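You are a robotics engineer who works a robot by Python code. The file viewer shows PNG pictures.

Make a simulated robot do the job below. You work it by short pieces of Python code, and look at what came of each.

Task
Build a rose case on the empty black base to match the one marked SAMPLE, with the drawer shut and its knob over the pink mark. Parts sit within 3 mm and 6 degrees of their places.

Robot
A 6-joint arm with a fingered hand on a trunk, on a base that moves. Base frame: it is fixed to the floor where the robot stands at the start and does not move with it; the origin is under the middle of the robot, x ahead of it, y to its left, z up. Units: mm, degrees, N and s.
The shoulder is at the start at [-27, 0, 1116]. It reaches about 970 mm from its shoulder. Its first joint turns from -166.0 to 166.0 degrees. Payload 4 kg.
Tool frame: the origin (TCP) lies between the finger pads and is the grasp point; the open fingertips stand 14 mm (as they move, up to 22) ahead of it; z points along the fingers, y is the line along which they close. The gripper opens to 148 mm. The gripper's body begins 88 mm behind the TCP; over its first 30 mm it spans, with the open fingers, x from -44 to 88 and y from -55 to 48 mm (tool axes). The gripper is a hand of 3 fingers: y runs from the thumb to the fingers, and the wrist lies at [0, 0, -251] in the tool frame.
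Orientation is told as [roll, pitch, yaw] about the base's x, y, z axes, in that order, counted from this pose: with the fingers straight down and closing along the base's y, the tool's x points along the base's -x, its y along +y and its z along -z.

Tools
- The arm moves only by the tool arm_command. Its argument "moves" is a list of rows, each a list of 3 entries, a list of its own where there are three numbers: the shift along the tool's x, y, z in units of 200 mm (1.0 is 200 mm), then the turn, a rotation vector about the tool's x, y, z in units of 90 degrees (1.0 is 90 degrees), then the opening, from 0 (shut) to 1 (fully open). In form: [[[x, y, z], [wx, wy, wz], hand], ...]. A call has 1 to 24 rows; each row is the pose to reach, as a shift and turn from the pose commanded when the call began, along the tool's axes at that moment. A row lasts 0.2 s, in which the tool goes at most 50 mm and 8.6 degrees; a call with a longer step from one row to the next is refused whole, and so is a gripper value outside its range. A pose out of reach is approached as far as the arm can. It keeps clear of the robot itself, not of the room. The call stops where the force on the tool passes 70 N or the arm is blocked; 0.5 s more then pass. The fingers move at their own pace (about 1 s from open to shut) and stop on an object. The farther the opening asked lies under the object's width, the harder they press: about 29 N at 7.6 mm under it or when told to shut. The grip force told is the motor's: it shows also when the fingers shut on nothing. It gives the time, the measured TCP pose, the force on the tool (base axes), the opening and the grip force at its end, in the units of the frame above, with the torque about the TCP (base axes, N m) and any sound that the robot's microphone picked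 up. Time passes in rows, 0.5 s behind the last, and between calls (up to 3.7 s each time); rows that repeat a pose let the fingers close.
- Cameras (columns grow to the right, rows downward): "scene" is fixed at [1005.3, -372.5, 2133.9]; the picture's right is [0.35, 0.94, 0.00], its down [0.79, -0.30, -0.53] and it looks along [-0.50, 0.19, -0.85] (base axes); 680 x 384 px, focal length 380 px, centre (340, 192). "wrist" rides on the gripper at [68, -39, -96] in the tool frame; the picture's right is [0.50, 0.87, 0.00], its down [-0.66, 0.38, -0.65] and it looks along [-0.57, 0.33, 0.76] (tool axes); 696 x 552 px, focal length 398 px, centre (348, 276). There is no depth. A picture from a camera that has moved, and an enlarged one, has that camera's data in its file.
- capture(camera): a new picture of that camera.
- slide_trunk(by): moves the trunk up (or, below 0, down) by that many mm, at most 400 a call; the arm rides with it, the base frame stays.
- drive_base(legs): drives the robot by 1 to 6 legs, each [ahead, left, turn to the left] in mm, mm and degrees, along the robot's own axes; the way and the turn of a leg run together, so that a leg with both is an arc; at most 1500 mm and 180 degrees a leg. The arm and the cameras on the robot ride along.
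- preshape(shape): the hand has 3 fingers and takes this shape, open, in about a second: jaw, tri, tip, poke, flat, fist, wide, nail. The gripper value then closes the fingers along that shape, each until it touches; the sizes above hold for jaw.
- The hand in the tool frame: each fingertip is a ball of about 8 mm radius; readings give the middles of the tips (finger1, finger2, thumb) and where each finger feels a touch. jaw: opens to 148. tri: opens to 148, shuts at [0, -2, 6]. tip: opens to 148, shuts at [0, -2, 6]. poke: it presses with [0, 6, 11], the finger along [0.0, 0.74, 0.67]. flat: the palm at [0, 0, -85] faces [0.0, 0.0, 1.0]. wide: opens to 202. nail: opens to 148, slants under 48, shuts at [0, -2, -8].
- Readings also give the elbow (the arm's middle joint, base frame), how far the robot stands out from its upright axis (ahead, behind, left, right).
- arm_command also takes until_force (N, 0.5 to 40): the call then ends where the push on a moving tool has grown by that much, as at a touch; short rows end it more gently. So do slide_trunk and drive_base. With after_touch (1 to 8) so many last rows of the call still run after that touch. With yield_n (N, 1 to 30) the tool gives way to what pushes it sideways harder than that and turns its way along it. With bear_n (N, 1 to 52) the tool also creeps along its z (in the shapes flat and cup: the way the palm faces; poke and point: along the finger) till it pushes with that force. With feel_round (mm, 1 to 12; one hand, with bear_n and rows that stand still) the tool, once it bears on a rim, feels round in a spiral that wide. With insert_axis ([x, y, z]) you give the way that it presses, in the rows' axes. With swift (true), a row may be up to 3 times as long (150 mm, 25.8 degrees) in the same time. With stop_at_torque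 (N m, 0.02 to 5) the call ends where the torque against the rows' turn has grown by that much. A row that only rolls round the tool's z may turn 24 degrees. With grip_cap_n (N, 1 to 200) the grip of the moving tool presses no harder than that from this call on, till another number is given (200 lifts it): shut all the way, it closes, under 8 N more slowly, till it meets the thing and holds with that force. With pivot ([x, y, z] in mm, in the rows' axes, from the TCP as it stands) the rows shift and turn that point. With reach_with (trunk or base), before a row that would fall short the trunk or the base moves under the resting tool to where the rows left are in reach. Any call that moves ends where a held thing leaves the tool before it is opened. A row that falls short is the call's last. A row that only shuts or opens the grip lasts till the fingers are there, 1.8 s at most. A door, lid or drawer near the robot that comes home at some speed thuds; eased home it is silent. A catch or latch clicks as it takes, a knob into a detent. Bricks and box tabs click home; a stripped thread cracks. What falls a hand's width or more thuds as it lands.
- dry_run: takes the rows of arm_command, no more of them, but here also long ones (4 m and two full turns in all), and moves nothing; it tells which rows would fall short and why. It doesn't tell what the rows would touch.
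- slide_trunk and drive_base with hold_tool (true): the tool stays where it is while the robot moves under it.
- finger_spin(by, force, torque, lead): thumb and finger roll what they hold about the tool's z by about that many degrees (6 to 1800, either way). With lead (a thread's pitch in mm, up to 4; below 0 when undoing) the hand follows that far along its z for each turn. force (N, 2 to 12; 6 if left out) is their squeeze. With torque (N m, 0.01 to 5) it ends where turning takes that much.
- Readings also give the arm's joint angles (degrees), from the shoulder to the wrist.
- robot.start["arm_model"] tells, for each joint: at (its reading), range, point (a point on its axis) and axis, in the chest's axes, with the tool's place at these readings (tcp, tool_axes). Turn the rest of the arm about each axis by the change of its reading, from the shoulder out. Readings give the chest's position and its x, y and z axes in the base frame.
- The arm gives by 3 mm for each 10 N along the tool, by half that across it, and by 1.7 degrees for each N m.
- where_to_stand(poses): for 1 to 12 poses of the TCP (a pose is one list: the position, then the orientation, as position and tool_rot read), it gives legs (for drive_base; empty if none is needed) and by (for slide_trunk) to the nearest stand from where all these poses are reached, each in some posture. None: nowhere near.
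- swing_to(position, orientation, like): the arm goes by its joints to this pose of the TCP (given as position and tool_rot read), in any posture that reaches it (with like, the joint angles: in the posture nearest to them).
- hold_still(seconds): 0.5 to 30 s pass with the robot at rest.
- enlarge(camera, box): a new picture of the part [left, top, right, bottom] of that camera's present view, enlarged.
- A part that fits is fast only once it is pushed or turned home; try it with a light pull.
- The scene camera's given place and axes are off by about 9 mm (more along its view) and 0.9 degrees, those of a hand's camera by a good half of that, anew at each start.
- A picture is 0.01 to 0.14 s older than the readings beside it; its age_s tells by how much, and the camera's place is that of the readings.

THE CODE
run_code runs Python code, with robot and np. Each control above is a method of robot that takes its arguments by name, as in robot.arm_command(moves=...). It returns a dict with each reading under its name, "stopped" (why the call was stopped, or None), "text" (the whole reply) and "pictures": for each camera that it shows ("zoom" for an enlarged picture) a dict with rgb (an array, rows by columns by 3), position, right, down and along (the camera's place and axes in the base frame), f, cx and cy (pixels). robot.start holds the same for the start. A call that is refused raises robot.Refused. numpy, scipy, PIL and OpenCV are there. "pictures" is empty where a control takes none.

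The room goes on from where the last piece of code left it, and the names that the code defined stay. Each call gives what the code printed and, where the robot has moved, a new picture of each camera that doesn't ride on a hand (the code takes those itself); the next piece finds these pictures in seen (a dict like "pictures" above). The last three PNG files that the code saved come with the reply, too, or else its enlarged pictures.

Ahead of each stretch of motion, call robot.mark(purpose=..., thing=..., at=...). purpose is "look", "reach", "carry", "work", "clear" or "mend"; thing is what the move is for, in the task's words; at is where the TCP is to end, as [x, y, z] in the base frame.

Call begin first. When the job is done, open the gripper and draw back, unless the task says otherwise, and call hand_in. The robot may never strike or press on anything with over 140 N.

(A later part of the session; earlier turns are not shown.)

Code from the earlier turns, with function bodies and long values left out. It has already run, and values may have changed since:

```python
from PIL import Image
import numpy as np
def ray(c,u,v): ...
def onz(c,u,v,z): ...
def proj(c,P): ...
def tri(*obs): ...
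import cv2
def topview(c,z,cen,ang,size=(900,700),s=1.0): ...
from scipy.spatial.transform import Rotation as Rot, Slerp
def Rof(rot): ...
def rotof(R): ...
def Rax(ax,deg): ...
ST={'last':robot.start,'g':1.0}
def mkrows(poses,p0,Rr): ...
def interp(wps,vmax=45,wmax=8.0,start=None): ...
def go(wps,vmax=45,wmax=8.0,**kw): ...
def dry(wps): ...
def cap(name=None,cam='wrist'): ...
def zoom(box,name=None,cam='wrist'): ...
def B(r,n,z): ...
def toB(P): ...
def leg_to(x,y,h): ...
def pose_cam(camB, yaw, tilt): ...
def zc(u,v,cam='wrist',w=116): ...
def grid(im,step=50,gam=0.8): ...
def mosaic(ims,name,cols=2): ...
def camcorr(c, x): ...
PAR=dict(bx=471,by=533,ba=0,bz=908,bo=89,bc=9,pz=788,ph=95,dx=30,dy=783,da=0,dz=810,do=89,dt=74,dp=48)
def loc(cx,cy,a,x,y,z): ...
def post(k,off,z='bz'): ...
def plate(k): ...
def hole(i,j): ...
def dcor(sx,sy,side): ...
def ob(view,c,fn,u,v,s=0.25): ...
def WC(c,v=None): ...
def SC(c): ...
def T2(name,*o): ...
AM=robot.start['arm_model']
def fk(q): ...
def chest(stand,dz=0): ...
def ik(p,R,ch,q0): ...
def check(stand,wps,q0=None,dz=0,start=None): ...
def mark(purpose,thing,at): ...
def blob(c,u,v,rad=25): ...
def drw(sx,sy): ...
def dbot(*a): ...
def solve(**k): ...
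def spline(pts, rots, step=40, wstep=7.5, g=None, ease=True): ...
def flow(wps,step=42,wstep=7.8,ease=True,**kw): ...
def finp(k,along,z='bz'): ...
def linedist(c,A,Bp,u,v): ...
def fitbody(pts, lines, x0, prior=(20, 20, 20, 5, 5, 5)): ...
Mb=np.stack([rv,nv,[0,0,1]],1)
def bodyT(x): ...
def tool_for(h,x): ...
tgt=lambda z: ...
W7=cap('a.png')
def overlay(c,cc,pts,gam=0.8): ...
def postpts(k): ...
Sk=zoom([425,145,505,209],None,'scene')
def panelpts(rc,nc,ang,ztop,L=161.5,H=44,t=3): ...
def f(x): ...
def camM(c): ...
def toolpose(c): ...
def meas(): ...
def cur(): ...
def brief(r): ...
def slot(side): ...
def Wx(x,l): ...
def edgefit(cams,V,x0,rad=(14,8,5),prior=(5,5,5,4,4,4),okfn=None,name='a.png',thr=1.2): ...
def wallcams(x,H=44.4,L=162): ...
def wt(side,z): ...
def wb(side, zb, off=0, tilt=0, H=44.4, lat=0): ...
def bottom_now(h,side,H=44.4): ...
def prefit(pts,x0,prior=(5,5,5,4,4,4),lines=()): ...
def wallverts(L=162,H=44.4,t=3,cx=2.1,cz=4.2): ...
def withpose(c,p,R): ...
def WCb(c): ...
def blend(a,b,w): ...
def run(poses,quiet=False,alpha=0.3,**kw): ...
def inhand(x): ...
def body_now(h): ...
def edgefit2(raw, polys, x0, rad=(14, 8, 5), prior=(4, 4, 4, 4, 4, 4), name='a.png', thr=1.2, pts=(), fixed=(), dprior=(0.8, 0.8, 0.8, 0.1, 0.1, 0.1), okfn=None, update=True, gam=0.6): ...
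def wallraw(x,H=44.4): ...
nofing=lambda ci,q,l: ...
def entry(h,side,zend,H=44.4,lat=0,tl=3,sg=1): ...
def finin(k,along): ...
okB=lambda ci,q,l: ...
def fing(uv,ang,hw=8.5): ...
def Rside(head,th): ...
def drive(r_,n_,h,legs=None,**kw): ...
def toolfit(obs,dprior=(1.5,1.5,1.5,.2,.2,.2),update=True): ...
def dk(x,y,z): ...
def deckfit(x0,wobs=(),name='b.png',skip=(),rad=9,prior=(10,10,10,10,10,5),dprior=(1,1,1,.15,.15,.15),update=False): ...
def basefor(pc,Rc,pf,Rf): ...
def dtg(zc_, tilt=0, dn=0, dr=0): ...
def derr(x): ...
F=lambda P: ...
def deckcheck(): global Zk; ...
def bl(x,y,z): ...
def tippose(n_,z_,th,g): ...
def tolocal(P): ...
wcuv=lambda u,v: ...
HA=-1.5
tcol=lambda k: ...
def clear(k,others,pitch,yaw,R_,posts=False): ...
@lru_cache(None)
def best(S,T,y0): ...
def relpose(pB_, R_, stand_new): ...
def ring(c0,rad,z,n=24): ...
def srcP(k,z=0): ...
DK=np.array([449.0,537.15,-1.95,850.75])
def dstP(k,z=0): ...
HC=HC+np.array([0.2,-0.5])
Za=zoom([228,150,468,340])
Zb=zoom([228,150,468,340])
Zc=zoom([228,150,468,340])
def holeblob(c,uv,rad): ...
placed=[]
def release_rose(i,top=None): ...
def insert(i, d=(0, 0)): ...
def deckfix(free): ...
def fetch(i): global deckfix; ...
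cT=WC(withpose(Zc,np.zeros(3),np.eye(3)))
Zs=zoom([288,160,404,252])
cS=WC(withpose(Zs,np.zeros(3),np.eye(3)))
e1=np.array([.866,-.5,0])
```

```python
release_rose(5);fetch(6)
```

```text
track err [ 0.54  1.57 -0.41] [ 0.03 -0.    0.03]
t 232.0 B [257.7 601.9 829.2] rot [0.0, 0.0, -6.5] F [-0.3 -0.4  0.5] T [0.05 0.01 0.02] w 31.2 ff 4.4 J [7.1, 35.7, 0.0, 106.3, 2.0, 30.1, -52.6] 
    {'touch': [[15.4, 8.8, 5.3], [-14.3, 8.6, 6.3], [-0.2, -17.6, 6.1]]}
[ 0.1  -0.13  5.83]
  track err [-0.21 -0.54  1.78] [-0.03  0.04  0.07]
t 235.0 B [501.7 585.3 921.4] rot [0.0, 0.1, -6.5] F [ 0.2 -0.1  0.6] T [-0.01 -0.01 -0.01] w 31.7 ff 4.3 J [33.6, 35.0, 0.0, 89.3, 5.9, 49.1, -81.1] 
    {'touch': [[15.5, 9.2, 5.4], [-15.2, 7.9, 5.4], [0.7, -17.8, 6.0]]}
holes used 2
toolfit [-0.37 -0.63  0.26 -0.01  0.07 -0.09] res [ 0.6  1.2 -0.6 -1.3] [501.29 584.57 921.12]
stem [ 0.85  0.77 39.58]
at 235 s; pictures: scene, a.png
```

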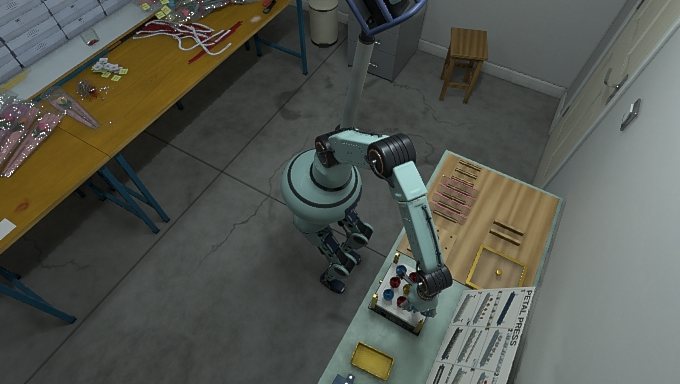

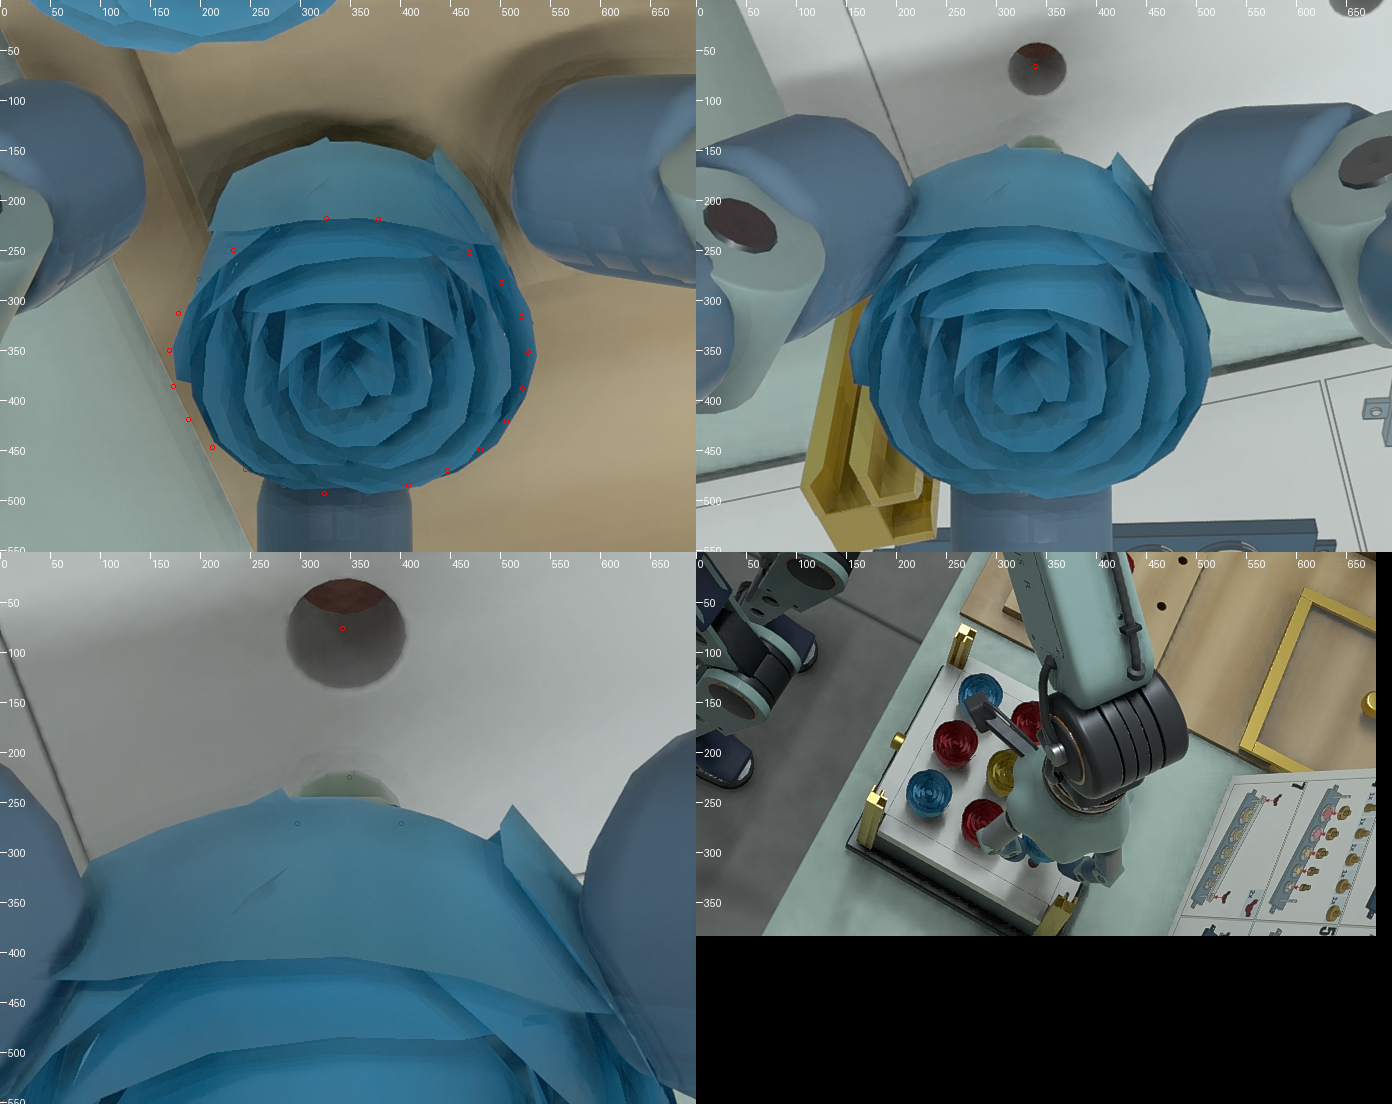

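```python
if insert(6,(-0.2,0.2)): release_rose(6);fetch(7)
```

```text
t 237.5 B [501.8 585.8 878. ] rot [0.0, 0.0, -6.5] F [ 0.8 -0.1 -0.1] T [0. 0. 0.] w 31.9 ff 4.5 J [33.1, 39.2, 0.0, 89.7, 6.3, 44.4, -81.2] STOP stopped in row 5: the force on the tool changed by as much as was asked; the commanded pose now lies on the row's line, as far along as the tool got
    {'touch': [[15.5, 9.3, 6.2], [-14.2, 8.4, 5.6], [0.5, -17.3, 5.4]]}
above seat -0.4
shift in hand px [3 3] 0.93
  track err [-0.06  0.96 -0.82] [-0.01 -0.01  0.04]
t 245.1 B [198.9 547.9 828.9] rot [0.0, 0.0, -6.5] F [-0.1 -0.1 -0.1] T [ 0.01 -0.02  0.02] w 31.6 ff 6.1 J [0.4, 30.8, 0.0, 118.3, 0.1, 22.8, -44.4] 
    {'touch': [[14.6, 9.2, 6.2], [-14.3, 8.9, 6.6], [-0.2, -17.4, 6.0]]}
[ 0.87 -0.5   6.03]
t 247.7 B [373.7 573.4 964.1] rot [0.1, 0.3, -6.6] F [ 0.3  0.8 -0.7] T [-0.02  0.03  0.02] w 13.3 ff 0.1 J [22.0, 21.9, 0.0, 103.7, 4.5, 47.3, -68.9] STOP stopped in row 11: the held thing left the tool; the commanded pose is now the measured one
holes used 2
toolfit [ 0.61  0.4   0.69  0.01 -0.02 -0.04] res [ 0.7  0.6 -0.9 -0.3] [374.5  574.28 965.05]
stem [ 0.58  0.78 39.46]
at 248 s; pictures: scene, a.png
```

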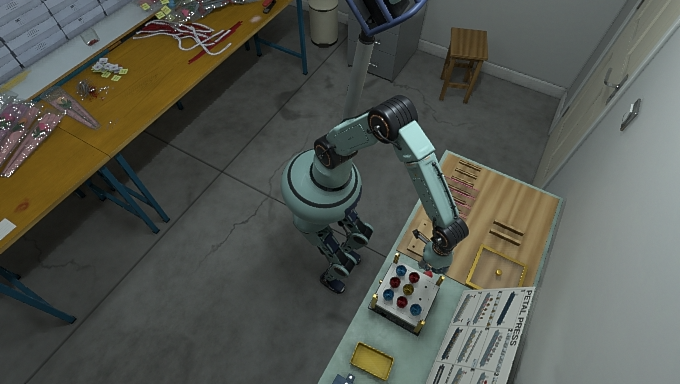

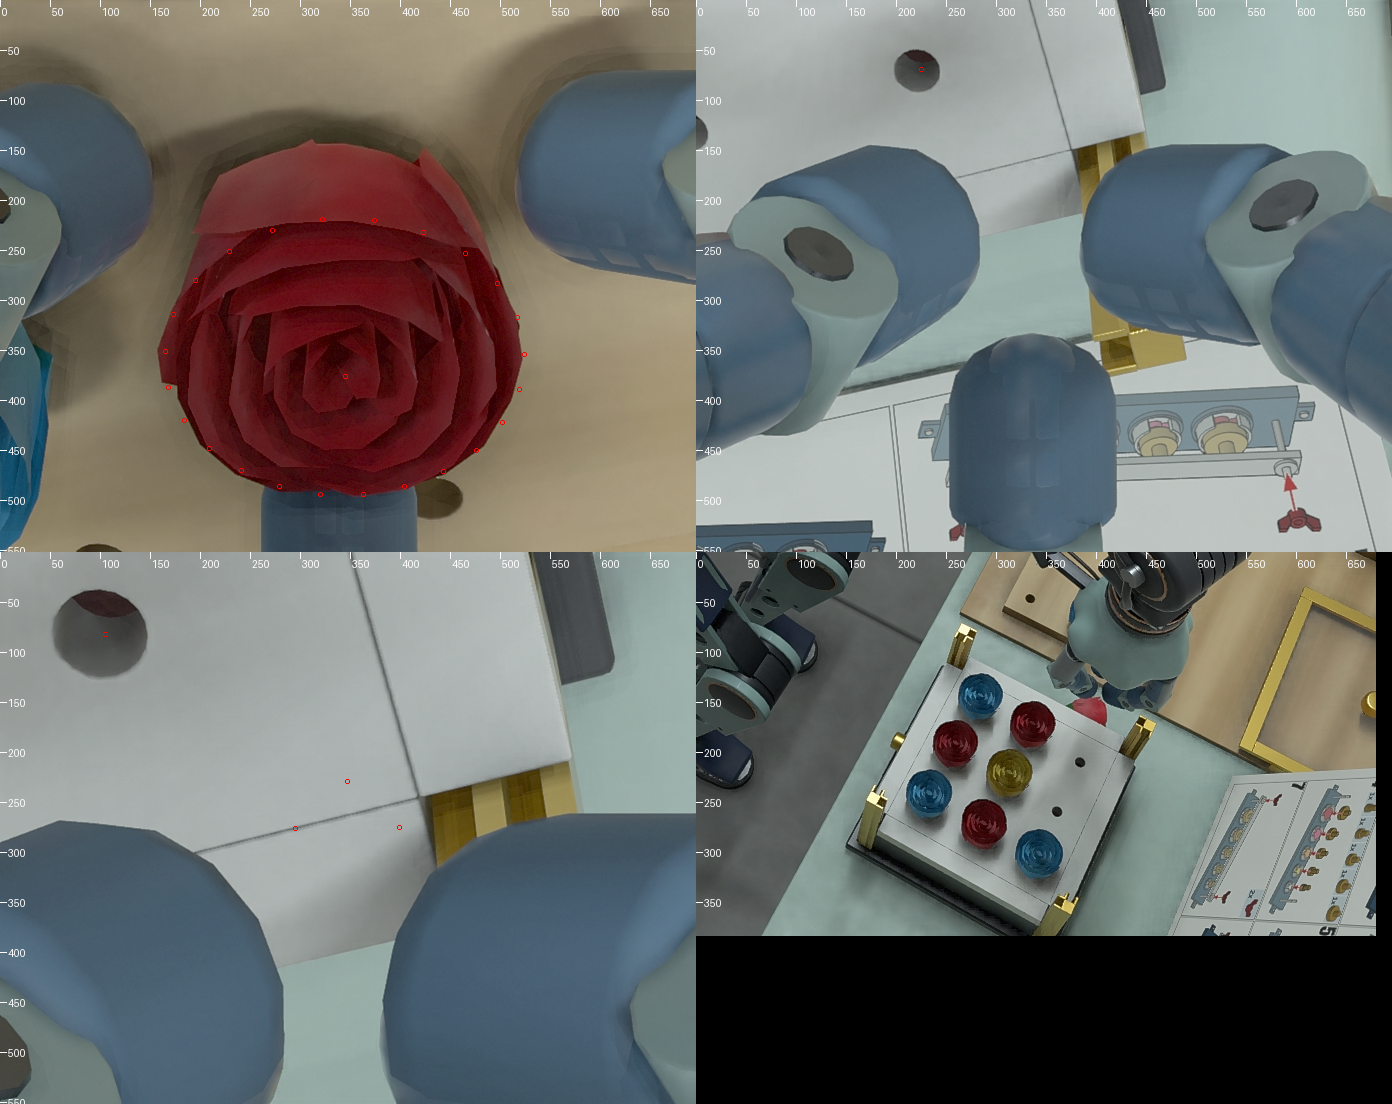

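```python
print(ST['last']['text'][:1500])
c=cap('a.png');s=zoom([400,245,460,295],None,'scene');grid(cv2.resize(s['rgb'],None,fx=2,fy=2,interpolation=cv2.INTER_CUBIC),100,0.7).save('b.png')
mosaic([grid(Za['rgb'],gam=.6),grid(Zb['rgb'],gam=.6)],'c.png')
```

```text
t: 247.7
position: [679.5, 82.3, 964.1]
tool_rot: [0.1, 0.3, -6.6]
wrist_force: [0.8, 0.3, -0.7]
torque: [0.01, 0.03, 0.02]
grip_width: 13.3
finger_force: 0.1
shape: jaw
fingertips: [[13.0, 8.2, 6.5], [-11.9, 7.2, 5.8], [-0.4, -16.3, 5.5]]
joint angles: [22.0, 21.9, 0.0, 103.7, 4.5, 47.3, -68.9]
elbow: [412.2, 3.4, 1424.6]
joints allow a turn about the tool's z of: [240.0, -100.0]
trunk travel left (down, up): [-267.0, 50.0]
robot x, y, heading: [231.0, -55.4, 39.8]
stands out: [493.0, 284.0, 331.0, 260.0]
chest position: [187.9, -94.0, 1120.6]
chest axes: [[0.763, 0.6309, -0.1404], [-0.6373, 0.7706, -0.0005], [0.1079, 0.0898, 0.9901]]
stops so far: 1
stopped in row 11: the held thing left the tool; the commanded pose is now the measured one
at 248 s; pictures: a.png, b.png, c.png
```

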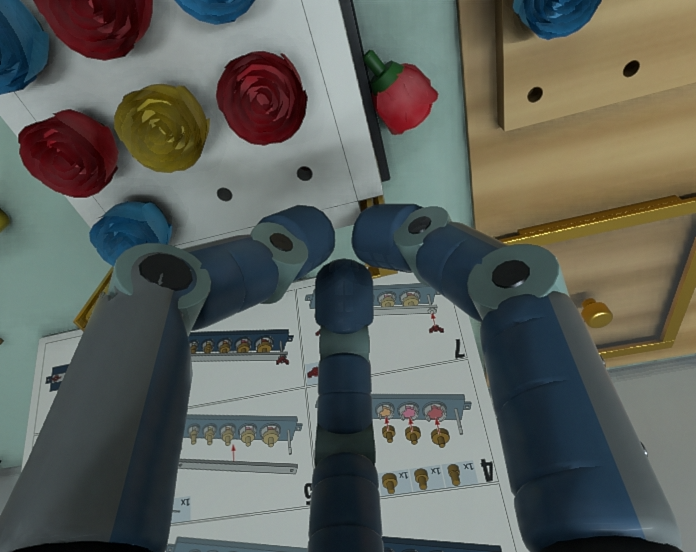

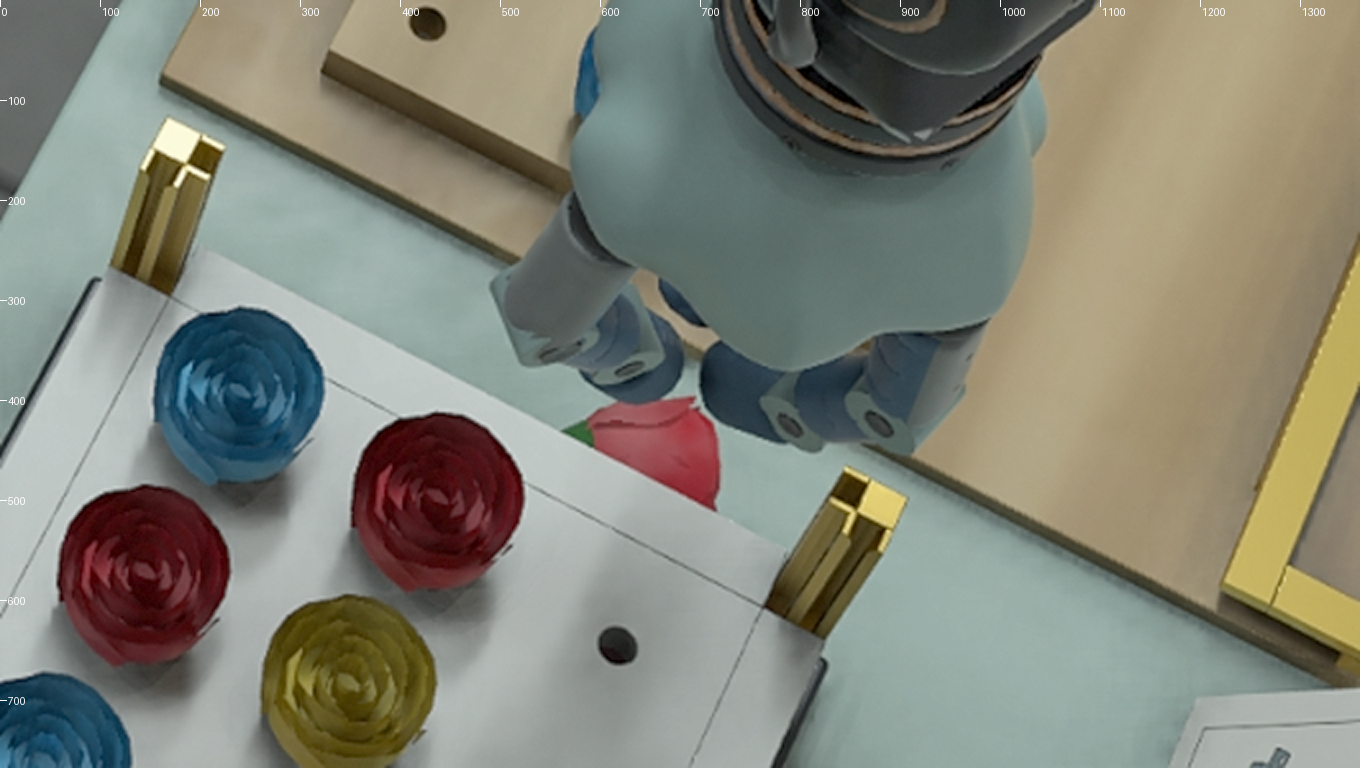

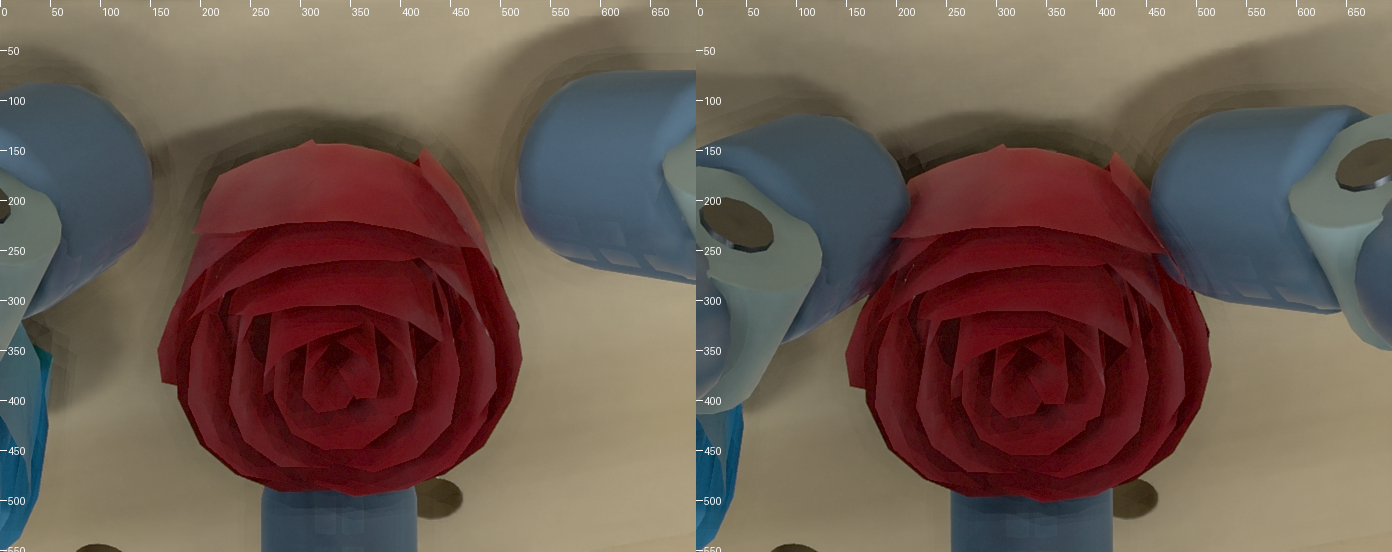

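```python
Zf=zc(400,92);grid(Zf['rgb'],gam=.7).resize((1392,1104),Image.BICUBIC).save('a.png')
Sf=zoom([400,245,460,295],None,'scene');sf=SC(Sf);zf=WCb(Zf)
w=WCb(c)
for uv in[(459,5),(470,210)]: print('board edge',toB(onz(w,*uv,787.5)))
print('bench z', T2('bench corner',(SC(Sk),226,28),(WC(W7,'W7'),197,502)))
```

```text
board edge [294.03 543.15 787.5 ]
board edge [300.96 682.31 787.5 ]
bench corner [-285.54  436.08  782.32] [2.6, 2.6]
bench z [150.51 499.04 782.32]
at 248 s; pictures: a.png
```

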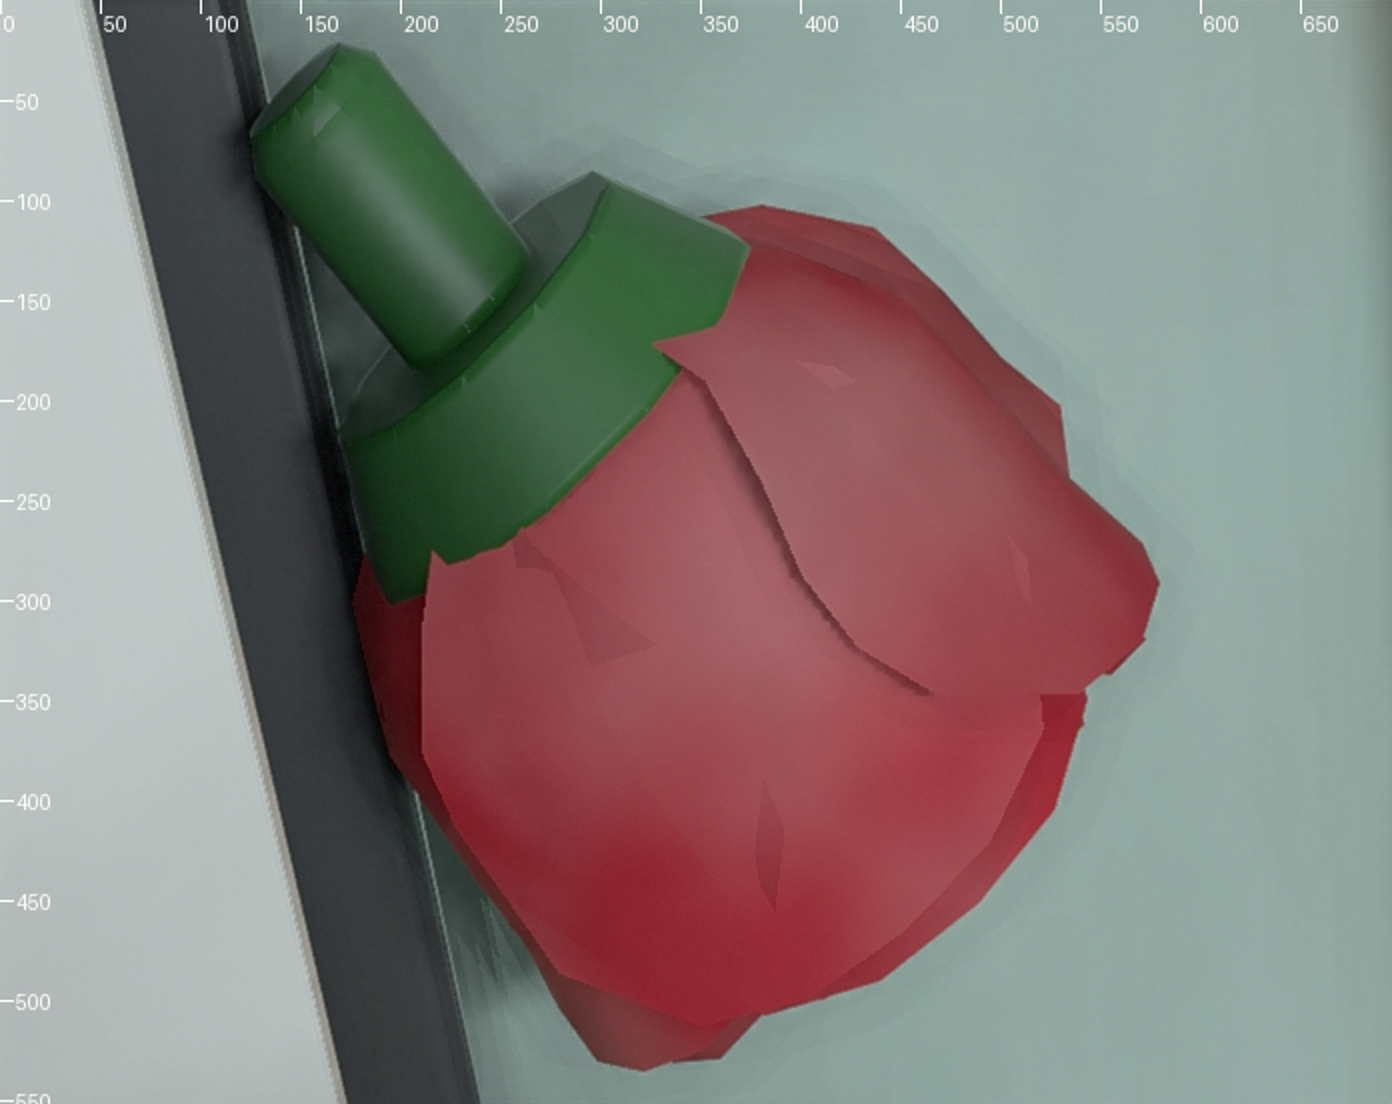

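```python
import inspect
from PIL import Image
w=robot.capture(camera='wrist')['pictures']['wrist'];s=robot.capture(camera='scene')['pictures']['scene']
Image.fromarray(w['rgb']).resize((1392,1104),Image.BICUBIC).save('a.png');Image.fromarray(s['rgb']).resize((1360,768),Image.BICUBIC).save('b.png')
grid(Zf['rgb'],gam=.6).save('c.png')
print(ST['last']['text'])
```

```text
t: 247.7
position: [679.5, 82.3, 964.1]
tool_rot: [0.1, 0.3, -6.6]
wrist_force: [0.8, 0.3, -0.7]
torque: [0.01, 0.03, 0.02]
grip_width: 13.3
finger_force: 0.1
shape: jaw
fingertips: [[13.0, 8.2, 6.5], [-11.9, 7.2, 5.8], [-0.4, -16.3, 5.5]]
joint angles: [22.0, 21.9, 0.0, 103.7, 4.5, 47.3, -68.9]
elbow: [412.2, 3.4, 1424.6]
joints allow a turn about the tool's z of: [240.0, -100.0]
trunk travel left (down, up): [-267.0, 50.0]
robot x, y, heading: [231.0, -55.4, 39.8]
stands out: [493.0, 284.0, 331.0, 260.0]
chest position: [187.9, -94.0, 1120.6]
chest axes: [[0.763, 0.6309, -0.1404], [-0.6373, 0.7706, -0.0005], [0.1079, 0.0898, 0.9901]]
stops so far: 1
stopped in row 11: the held thing left the tool; the commanded pose is now the measured one
at 248 s; pictures: a.png, b.png, c.png
```

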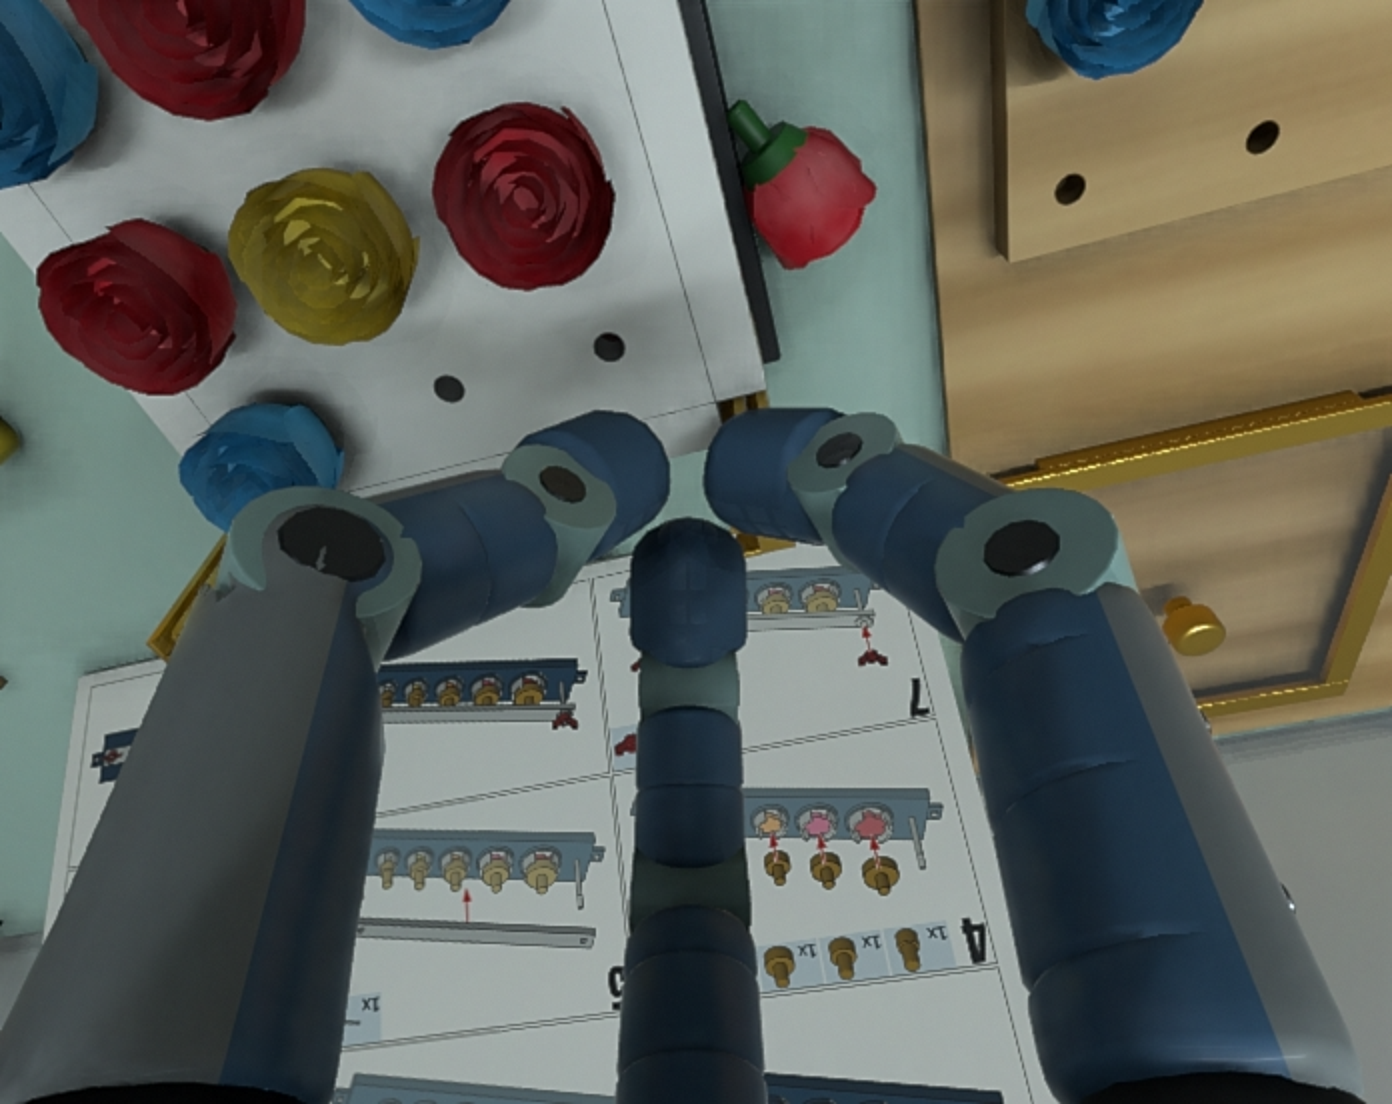

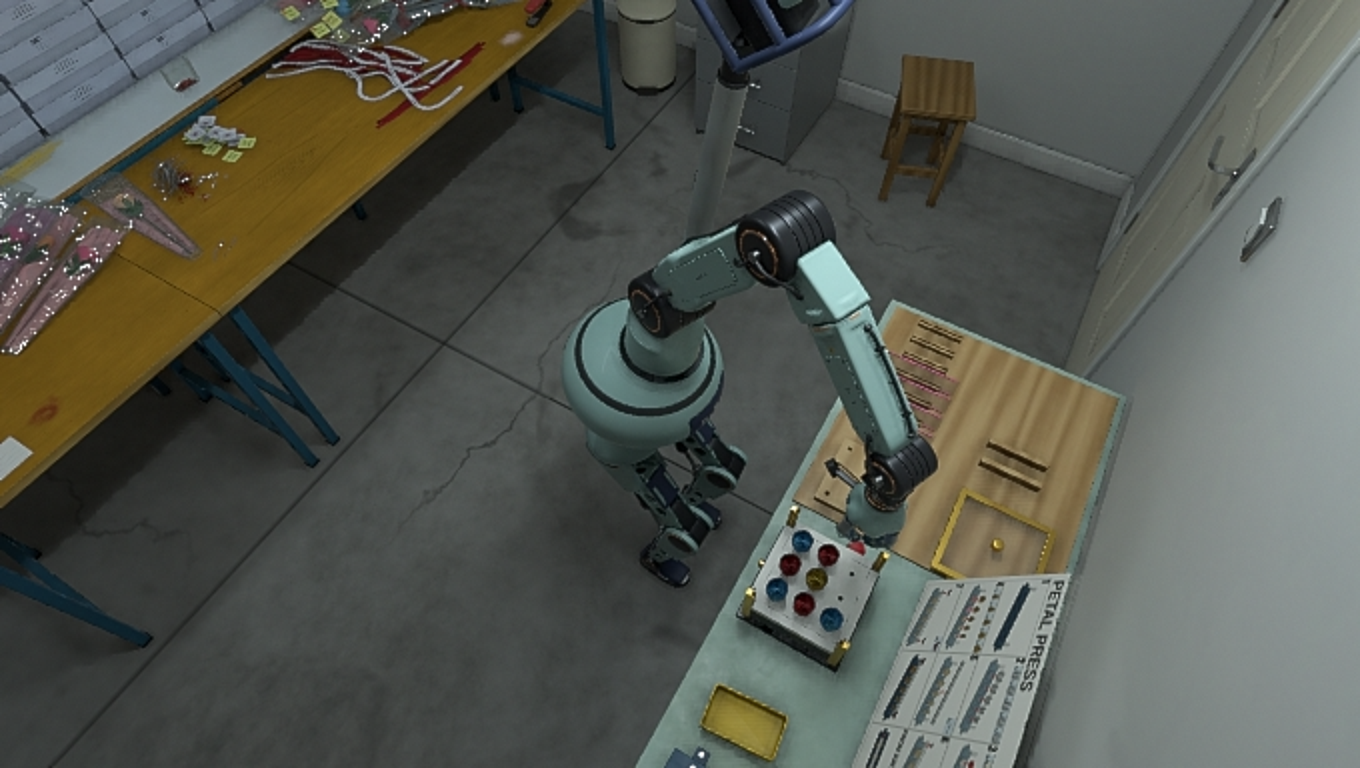

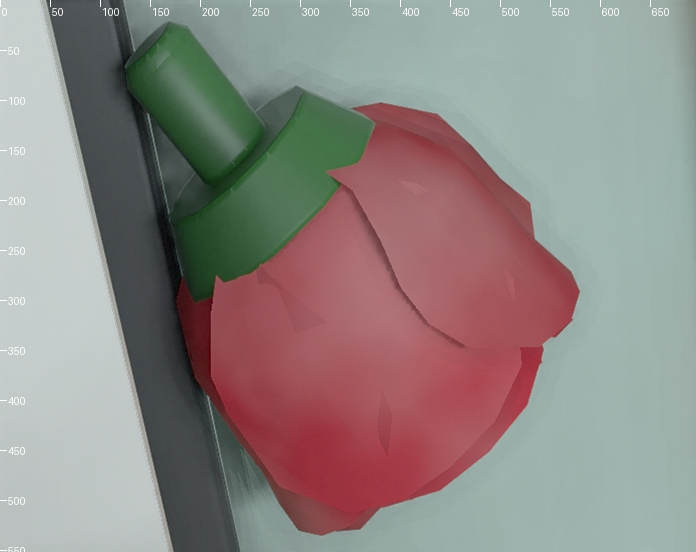

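```python
print('cam',toB(zf['position']),zf['f'])
pts={'tip':(150,45),'root':(232,155),'sepR':(297,87),'sepL':(170,213),'sideR':(530,203),'sideL':(195,375),'rimR':(579,291),'rimL':(320,535),'shR':(437,113),'shL':(177,298),'sepTR':(374,123),'sepTL':(195,300)}
for k,(u,v) in pts.items(): print(k,toB(onz(zf,u,v,799)).round(1))
# plate edge
for (u,v) in [(122,5),(237,548)]: print('plate edge',toB(onz(zf,u,v,792.7)).round(1))
print(AM['range'],AM.keys())
```

```text
cam [ 352.06  498.64 1063.18] 2388.5
tip [351.3 549.7 799. ]
root [345.9 561.6 799. ]
sepR [338.3 557.5 799. ]
sepL [353.2 565.  799. ]
sideR [317.7 574.7 799. ]
sideL [354.7 581.3 799. ]
rimR [314.1 584.7 799. ]
rimL [345.5 602.  799. ]
shR [325.3 563.8 799. ]
shL [354.6 573.2 799. ]
sepTR [331.6 562.9 799. ]
sepTL [352.8 574.  799. ]
plate edge [353.1 546.7 792.7]
plate edge [354.8 603.1 792.7]
[[-164.0, 164.0], [-84.0, 118.0], [0.0, 0.0], [2.0, 147.0], [-164.0, 164.0], [-115.0, 115.0], [-172.0, 172.0]] dict_keys(['at', 'range', 'point', 'axis', 'slides', 'tcp', 'tool_axes'])
at 248 s; pictures: none, as the robot has not moved
```

```python
for (u,v) in [(915/2,20/2),(930/2,250/2),(943/2,440/2)]: print('tray edge',toB(onz(WCb(w),u,v,787.5)).round(1))
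for (u,v) in [(1007/2,20/2),(1008/2,260/2),(1390/2,165/2)]: print('holder',toB(onz(WCb(w),u,v,802.3)).round(1))
def sdbox(P,c,a,h,z0,z1):
    a=np.radians(a);d=P[...,:2]-np.array(c);x=d[...,0]*np.cos(a)+d[...,1]*np.sin(a);y=-d[...,0]*np.sin(a)+d[...,1]*np.cos(a)
    q=np.stack([abs(x)-h[0],abs(y)-h[1],abs(P[...,2]-(z0+z1)/2)-(z1-z0)/2],-1)
    return np.linalg.norm(np.maximum(q,0),axis=-1)+np.minimum(q.max(-1),0)
def sdcyl(P,c,ax,rad,h0,h1):
    d=P-c;h=d@ax;l=np.linalg.norm(d-h[...,None]*ax,axis=-1);q=np.stack([l-rad,abs(h-(h0+h1)/2)-(h1-h0)/2],-1)
    return np.linalg.norm(np.maximum(q,0),axis=-1)+np.minimum(q.max(-1),0)
UP=np.array([0,0,1.])
def env(P,blue=True):
    c=(PAR['bx'],PAR['by']);a=PAR['ba']
    ds=[P[...,2]-781.5,sdbox(P,(-5,680),-1.5,(302.5,250),700,787.5),sdbox(P,HC,HA,(76,76),700,802.3),sdbox(P,c,a,(96.9,96.9),700,792.7),sdbox(P,c,a,(88,88),700,840),sdbox(P,DK[:2],DK[2],(90.7,90.7),837,850.8)]
    for i in(-1,1):
        for j in(-1,1): ds.append(sdbox(P,toB(loc(*c,a,i*83.1,j*83.1,0))[:2],a,(7.4,7.4),700,907))
    for k in placed: ds.append(sdcyl(P,toB(dstP(k,850.8)),UP,19,0,36))
    if blue: ds.append(sdcyl(P,toB(srcP((1,0),802.3)),UP,19,0,36))
    return np.min(ds,0)
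FD=np.array([[.866,.5,0],[-.866,.5,0],[0,-1,0]]);ZZ=np.array([0,0,1.])
def fingerpts(Rr):
    out=[];rad=[]
    for e,R_ in zip(FD,Rr):
        ks=[e*R_+6*ZZ,e*(R_+13)-9*ZZ,e*(R_+28)-38*ZZ,e*40-95*ZZ]
        for a_,b_,r0,r1,n in[(0,1,8,10,3),(1,2,10,10,4),(2,3,10,11,5)]:
            for s_ in np.arange(n)/n: out.append(ks[a_]+(ks[b_]-ks[a_])*s_);rad.append(r0+(r1-r0)*s_)
    for z_ in(-98,-130):
        for a_ in np.linspace(0,2*np.pi,12,endpoint=False): out.append(np.array([38*np.cos(a_),38*np.sin(a_),z_]));rad.append(10)
    out.append(np.array([68,-39,-100.]));rad.append(22)
    return np.array(out),np.array(rad)
def clr(pb,Rb,Rr):
    P,rad=fingerpts(Rr);return (env(pb+P@Rb.T)-rad).min()
def rosesd(P,c,ax,h0=10): return np.min([sdcyl(P,c,ax,3.7,-12,0),sdcyl(P,c,ax,9.5,0,h0),sdcyl(P,c,ax,17,h0,36)],0)
def contacts(pb,Rb,c,ax,h0=10):
    Rs=np.arange(55,8,-.25);o=[]
    for e in FD:
        P=pb+(e*Rs[:,None]+6*ZZ)@Rb.T;d=rosesd(P,c,ax,h0)-8;i=np.argmax(d<0)
        if d[i]>=0: return None
        n=np.array([rosesd(P[i]+x*.3,c,ax,h0)-rosesd(P[i]-x*.3,c,ax,h0) for x in np.eye(3)]);n/=np.linalg.norm(n)
        o.append((Rs[i],P[i]-8*n,-n))
    return o
WG=np.array([(a,b,1-a-b) for a in np.arange(.12,.8,.04) for b in np.arange(.12,.8,.04) if 1-a-b>.11])
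def needmu(o):
    Cs=np.array([x[1] for x in o]);N=np.array([x[2] for x in o]);F=WG@Cs;D=F[:,None]-Cs;D/=np.linalg.norm(D,axis=-1,keepdims=True)
    return np.degrees(np.arccos(np.clip((D*N).sum(-1).min(1).max(),-1,1)))
def Rgrip(ang,tl,tb):
    # thumb toward bench angle ang; hand's body leaning tl toward -r and tb toward +n (bench frame)
    t=np.array([np.cos(np.radians(ang)),np.sin(np.radians(ang)),0]);y=-t;z=-UP;R=np.stack([np.cross(y,z),y,z],1)
    return Rot.from_rotvec(np.radians([-tb,-tl,0])).as_matrix()@R
from scipy.optimize import differential_evolution
AXR=np.array([np.cos(np.radians(115.5)),np.sin(np.radians(115.5)),0]);C0=np.array([345.7,561.3,798.5]);LAT=np.array([AXR[1],-AXR[0],0])
def score(x,c,ax,verbose=False):
    Rb=Rgrip(*x[3:]);pb=c+18*ax+x[:3]-6*Rb[:,2];o=contacts(pb,Rb,c,ax)
    if o is None: return 200
    Rc=np.array([k[0] for k in o]);Ro=Rc.max()+4;cl=min(clr(pb,Rb,[Ro]*3),clr(pb,Rb,Rc));m=needmu(o)
    if verbose: print('x',x.round(1),'R',Rc,'clear',round(cl,1),'cone',round(m),'h',[round((k[1]-c)@ax) for k in o],'dz',[round((k[1]-c)[2]) for k in o])
    return m+8*max(0,3-cl)+1.5*(Rc.max()-Rc.min())
import time
for roll in(0,12,20,25):
    for rng in[(85,145),(145,205)]:
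        t0=time.time();c=C0-roll*LAT
        s_=differential_evolution(score,[(-12,12),(-12,12),(-8,12),rng,(0,40),(-25,35)],args=(c,AXR),maxiter=25,popsize=8,seed=1,polish=False,tol=1e-3)
        print(roll,round(s_.fun),end=' ');score(s_.x,c,AXR,True)
print(time.time()-t0)
```

```text
tray edge [295.1 545.3 787.5]
tray edge [297.8 613.5 787.5]
tray edge [300.7 692.1 787.5]
holder [273.8 550.1 802.3]
holder [276.5 618.1 802.3]
holder [162.2 622.3 802.3]
0 39 x [-11.8  -0.5   8.6 135.2  38.6 -15. ] R [23.5  23.5  22.75] clear 3.1 cone 38 h [19, 10, 36] dz [16, 0, 2]
0 32 x [ -6.8   6.3  11.9 178.6  20.4   3.7] R [25.5  25.25 25.25] clear 3.0 cone 31 h [36, 10, 36] dz [11, 17, 2]
12 25 x [ -6.3  -0.2   6.3 132.4  33.7 -16.1] R [24.75 24.5  24.5 ] clear 3.0 cone 24 h [15, 10, 36] dz [14, -3, 2]
12 24 x [ -1.6   6.5   9.9 180.3   8.5  27.1] R [28.5 24.  28. ] clear 2.8 cone 15 h [36, 10, 36] dz [0, 17, 4]
20 24 x [ -4.6  -0.4   6.1 127.8  27.1 -13.7] R [25.75 25.   24.75] clear 3.2 cone 22 h [12, 10, 36] dz [12, -3, 4]
20 25 x [  0.8   6.6   9.1 185.    6.   32.3] R [28.25 23.25 29.  ] clear 2.3 cone 12 h [36, 10, 33] dz [-2, 16, 5]
25 26 x [ -6.2   0.9   8.6 141.   14.3 -21.5] R [24.75 25.   24.75] clear 3.3 cone 25 h [19, 6, 36] dz [12, 0, 9]
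25 23 x [  2.    6.    9.6 187.8   3.6  32.6] R [28.75 22.   28.5 ] clear 3.0 cone 13 h [36, 10, 31] dz [-3, 15, 7]
8.508749961853027
at 248 s; pictures: none, as the robot has not moved
```

```python
_rs=rosesd
def rosesd(P,c,ax,h0=10):
    if h0=='s': return np.min([sdcyl(P,c,ax,3.7,-12,0),sdcyl(P,c,ax,8.4,0,6),np.linalg.norm(P-c-20*ax,axis=-1)-17],0)
    return np.min([sdcyl(P,c,ax,3.7,-12,0),sdcyl(P,c,ax,9.5,0,h0),sdcyl(P,c,ax,17,h0,36)],0)
def score2(x,c,ax,verbose=False):
    Rb=Rgrip(*x[3:]);pb=c+18*ax+x[:3]-6*Rb[:,2];ms=[];RR=[]
    for h0 in(10,6,14,'s'):
        o=contacts(pb,Rb,c,ax,h0)
        if o is None: return 300
        Rc=np.array([k[0] for k in o]);RR.append(Rc);ms.append(needmu(o))
        if verbose: print('  ',h0,'R',Rc,'cone',round(ms[-1]),'h',[round((k[1]-c)@ax) for k in o],'dz',[round((k[1]-c)[2]) for k in o])
    Ro=RR[0].max()+4.5;cl=min(clr(pb,Rb,[Ro]*3),clr(pb,Rb,RR[0]))
    if verbose: print('x',x.round(1),'Ro',Ro,'clear',round(cl,1),'tau',round(np.degrees(np.arcsin(-Rb[:,2]@ax))),pb.round(1))
    return .5*np.mean(ms)+.5*max(ms)+6*max(0,3-cl)+1.5*np.ptp(RR[0])
sols={}
for roll in(12,16,20):
    c=C0-roll*LAT
    s_=differential_evolution(score2,[(-8,8),(-4,12),(2,14),(280,320),(-5,30),(10,45)],args=(c,AXR),maxiter=40,popsize=10,seed=2,polish=False,tol=1e-3)
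    print(roll,round(s_.fun));score2(s_.x,c,AXR,True);sols[roll]=s_.x
S=SC(s);ww=WCb(w)
print('poster bottom-left',toB(onz(S,930/2,580/2,782)))
Zp=zoom([440,270,553,334],'a.png','scene')
```

```text
12 27
   10 R [27.   26.75 26.75] cone 26 h [36, 36, 10] dz [4, 2, 17]
   6 R [27.   26.75 30.5 ] cone 24 h [36, 36, 6] dz [4, 2, 17]
   14 R [27.   26.75 22.75] cone 24 h [36, 36, 13] dz [4, 2, 14]
   s R [20.75 19.75 25.5 ] cone 27 h [31, 32, 9] dz [5, 3, 12]
x [ -3.4   8.7   9.3 299.8   7.4  19.6] Ro 31.5 clear 2.9 tau 21 [323.  583.  813.4]
16 28
   10 R [26.5 26.5 26.5] cone 26 h [36, 36, 10] dz [5, 4, 17]
   6 R [26.5  26.5  30.25] cone 25 h [36, 36, 6] dz [5, 4, 17]
   14 R [26.5 26.5 22.5] cone 25 h [36, 36, 13] dz [5, 4, 14]
   s R [19.5 19.5 25.5] cone 30 h [31, 32, 9] dz [6, 4, 12]
x [ -3.6   8.8  10.4 297.    5.5  17.6] Ro 31.0 clear 3.1 tau 18 [319.3 581.3 814.6]
20 29
   10 R [26.   25.75 25.5 ] cone 29 h [34, 36, 10] dz [6, 4, 16]
   6 R [26.   25.75 29.25] cone 26 h [34, 36, 6] dz [6, 4, 15]
   14 R [26.   25.75 21.5 ] cone 28 h [34, 36, 13] dz [6, 4, 13]
   s R [22.25 19.   24.5 ] cone 28 h [29, 33, 9] dz [6, 4, 12]
x [ -2.1   8.1  10.2 308.2   6.   16.2] Ro 30.5 clear 3.1 tau 17 [317.1 578.7 814.4]
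poster bottom-left [313.25 722.35 782.  ]
at 248 s; pictures: a.png
```

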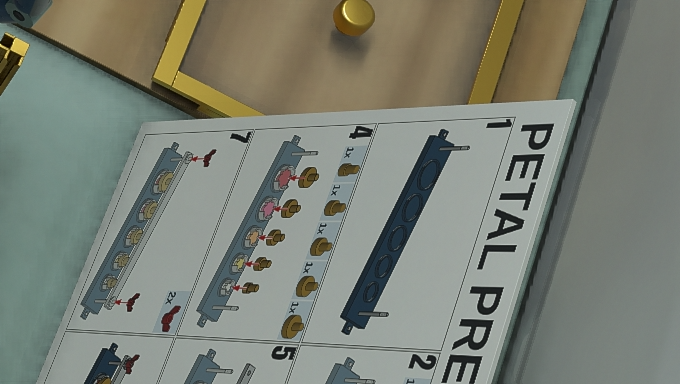

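```python
def rollpath(Rb,Ro,th0=16,th1=-14,hh=20,press=0.0,n=6):
    out=[]
    for th in np.linspace(th0,th1,n):
        tr=np.radians(th0-th)*25;cc=C0-tr*LAT+hh*AXR;t=cc+(25-press)*(np.sin(np.radians(th))*LAT+np.cos(np.radians(th))*UP)
        out.append((t-Rb@(FD[2]*Ro+6*ZZ),tr))
    return out
for tl,tb,ang in[(7.4,20,300),(15,20,300),(20,15,300),(15,20,310),(20,20,310),(25,15,305)]:
    Rb=Rgrip(ang,tl,tb);o=[]
    for pb,tr in rollpath(Rb,31.5,hh=19,n=3):
        P,rad=fingerpts([31.5]*3);Q=pb+P@Rb.T
        o.append((round(clr(pb,Rb,[31.5]*3),1),round((rosesd(Q[:24],C0-tr*LAT,AXR)-rad[:24]).min(),1),round(clr(pb+[0,0,30],Rb,[31.5]*3),1)))
    print(tl,tb,ang,[tuple(map(float,k)) for k in o])
p_,d_=ray(S,535.8,286.7);pb_,db_=toB(p_),toB(d_);print('poster top-left',[ (pb_+db_*(rr-pb_[0])/db_[0]).round(0) for rr in(315,325,335)])
print(toB(onz(S,440+140/6.02,270+123/6,782)))
Rg=Mb@Rgrip(300,7.4,20);print(rotof(Rg))
check(ST['stand'],[(B(335,590,900),Rg,.3),(B(323,583,813),Rg,.3)],start=cur())
for hd in(60,90,115,140):
    Rs_=Mb@Rax([0,0,1],hd-115.5)@Rax(LAT,90)@Rgrip(300,7.4,20);print(hd,(Mb.T@Rs_)[:,2])
    check(ST['stand'],[(B(323,583,850),Rg,.3),(B(252,490,835),Rs_,.3)],start=(B(323,583,813),Rg))
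```

```text
7.4 20 300 [(0.6, 18.6, 7.8), (2.6, 21.4, 16.3), (-2.8, 20.8, 25.3)]
15 20 300 [(1.7, 16.2, 7.3), (-2.4, 18.6, 16.6), (-7.7, 20.3, 21.3)]
20 15 300 [(-0.2, 15.9, 7.6), (-4.6, 18.0, 17.7), (-8.0, 21.3, 19.6)]
15 20 310 [(1.7, 14.5, 8.1), (-2.6, 19.0, 19.1), (-6.9, 23.1, 13.6)]
20 20 310 [(-2.5, 12.5, 8.1), (-5.1, 17.0, 19.6), (-10.2, 22.1, 12.2)]
25 15 305 [(-3.4, 12.6, 8.1), (-8.5, 15.6, 19.6), (-12.0, 19.9, 16.1)]
poster top-left [array([ 315.,  873., 1030.]), array([ 325.,  867., 1048.]), array([ 335.,  862., 1066.])]
[318.13 717.32 782.  ]
[-21.05   3.51 -20.65]
[335. 590. 900.] [ 11.  39.   0.  88. -11.  65. -36.] err 0.0
[323. 583. 813.] [ 10.  47.   0.  89. -11.  55. -33.] err 0.0
60 [ 0.44  0.82 -0.36]
[323. 583. 850.] [ 10.  43.   0.  90. -11.  59. -33.] err 0.0
[252. 490. 835.] [-15.  62.   0. 147.  42. -99.  19.] err 32.8
90 [-0.03  0.93 -0.36]
[323. 583. 850.] [ 10.  43.   0.  90. -11.  59. -33.] err 0.0
[252. 490. 835.] [  15.   57.    0.  147.  164.   98. -172.] err 110.1
115 [-0.42  0.83 -0.36]
[323. 583. 850.] [ 10.  43.   0.  90. -11.  59. -33.] err 0.0
[252. 490. 835.] [  42.   44.    0.  134.  101.   68. -172.] err 95.2
140 [-0.73  0.57 -0.36]
[323. 583. 850.] [ 10.  43.   0.  90. -11.  59. -33.] err 0.0
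[252. 490. 835.] [  42.   50.    0.  120.   78.   72. -172.] err 57.6
at 248 s; pictures: none, as the robot has not moved
```

```python
res=[]
for ang in(290,300,310,320):
  for tl in(0,4,8,12):
    for tb in(5,10,15,20):
      for Ro in(26,31.5):
        Rb=Rgrip(ang,tl,tb);o=[]
        for pb,tr in rollpath(Rb,Ro,hh=19,n=3):
            P,rad=fingerpts([Ro]*3);Q=pb+P@Rb.T
            o.append(min(clr(pb,Rb,[Ro]*3),(rosesd(Q[:24],C0-tr*LAT,AXR)-rad[:24]).min()))
        res.append((round(float(min(o)),1),ang,tl,tb,Ro))
print(sorted(res)[::-1][:14])
print([np.round(p) for p in AM['point']])
q1=check(ST['stand'],[(B(323,583,850),Rg,.3)],start=cur())
for n_ in(40,0,-40):
  for hd in(80,100):
    Rs_=Mb@Rax([0,0,1],hd-115.5)@Rax(LAT,90)@Rgrip(300,7.4,20);print('stand n',n_,'heading',hd)
    check((191,n_,39.8),[(B(250,480,835),Rs_,.3),(B(252,490,830),Rof([0,0,-6.5]),.3),(B(450,587,950),Rof([0,0,-6.5]),.3)],q0=q1,start=(B(323,583-141+n_,880),Rg))
```

```text
[(2.3, 300, 12, 10, 26), (2.1, 300, 12, 5, 26), (1.8, 300, 12, 15, 26), (1.7, 290, 8, 5, 31.5), (1.6, 290, 12, 5, 31.5), (1.3, 290, 4, 10, 31.5), (1.1, 290, 8, 10, 31.5), (1.0, 290, 4, 5, 31.5), (0.9, 300, 8, 20, 26), (0.8, 300, 8, 15, 26), (0.6, 300, 8, 10, 31.5), (0.6, 300, 8, 10, 26), (0.6, 290, 4, 15, 31.5), (0.3, 300, 12, 5, 31.5)]
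[array([  30.,    0., -168.]), array([30.,  0.,  0.]), array([ 39.,  -4., 112.]), array([ 93., -31., 370.]), array([198., -83., 361.]), array([ 392., -179.,  268.]), array([ 401., -179.,  199.])]
[323. 583. 850.] [ 10.  43.   0.  90. -11.  59. -33.] err 0.0
stand n 40 heading 80
[250. 480. 835.] [  6.  55.   0. 143.   1. -94.  -3.] err 0.0
[252. 490. 830.] [  10.   34.    0.  111. -164.  -25.  112.] err 29.1
[450. 587. 950.] [  29.   40.    0.   75. -164.  -57.   99.] err 49.1
stand n 40 heading 100
[250. 480. 835.] [  26.   45.    0.  133.  134.   69. -172.] err 79.5
[252. 490. 830.] [  7.  35.   0. 109.   2.  29. -53.] err 55.3
[450. 587. 950.] [ 25.  42.   0.  69.   4.  62. -70.] err 0.0
stand n 0 heading 80
[250. 480. 835.] [  5.  53.   0. 137.   2. -86.  -3.] err 0.0
[252. 490. 830.] [  10.   38.    0.  103. -164.  -30.  112.] err 34.9
[450. 587. 950.] [  28.   46.    0.   63. -164.  -63.  102.] err 53.9
stand n 0 heading 100
[250. 480. 835.] [  23.   47.    0.  129.  138.   69. -172.] err 65.2
[252. 490. 830.] [  7.  38.   0. 100.   2.  34. -52.] err 42.8
[450. 587. 950.] [ 23.  49.   0.  56.   3.  68. -68.] err 0.0
stand n -40 heading 80
[250. 480. 835.] [  5.  52.   0. 131.   3. -79.  -3.] err 0.0
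[252. 490. 830.] [  10.   41.    0.   95. -164.  -34.  113.] err 40.8
[450. 587. 950.] [  27.   54.    0.   47. -164.  -70.  105.] err 58.8
stand n -40 heading 100
[250. 480. 835.] [  21.   48.    0.  123.  141.   67. -172.] err 51.6
[252. 490. 830.] [  6.  42.   0.  90.   1.  39. -51.] err 30.8
[450. 587. 950.] [ 22.  59.   0.  35.   3.  78. -66.] err 0.0
at 248 s; pictures: none, as the robot has not moved
```

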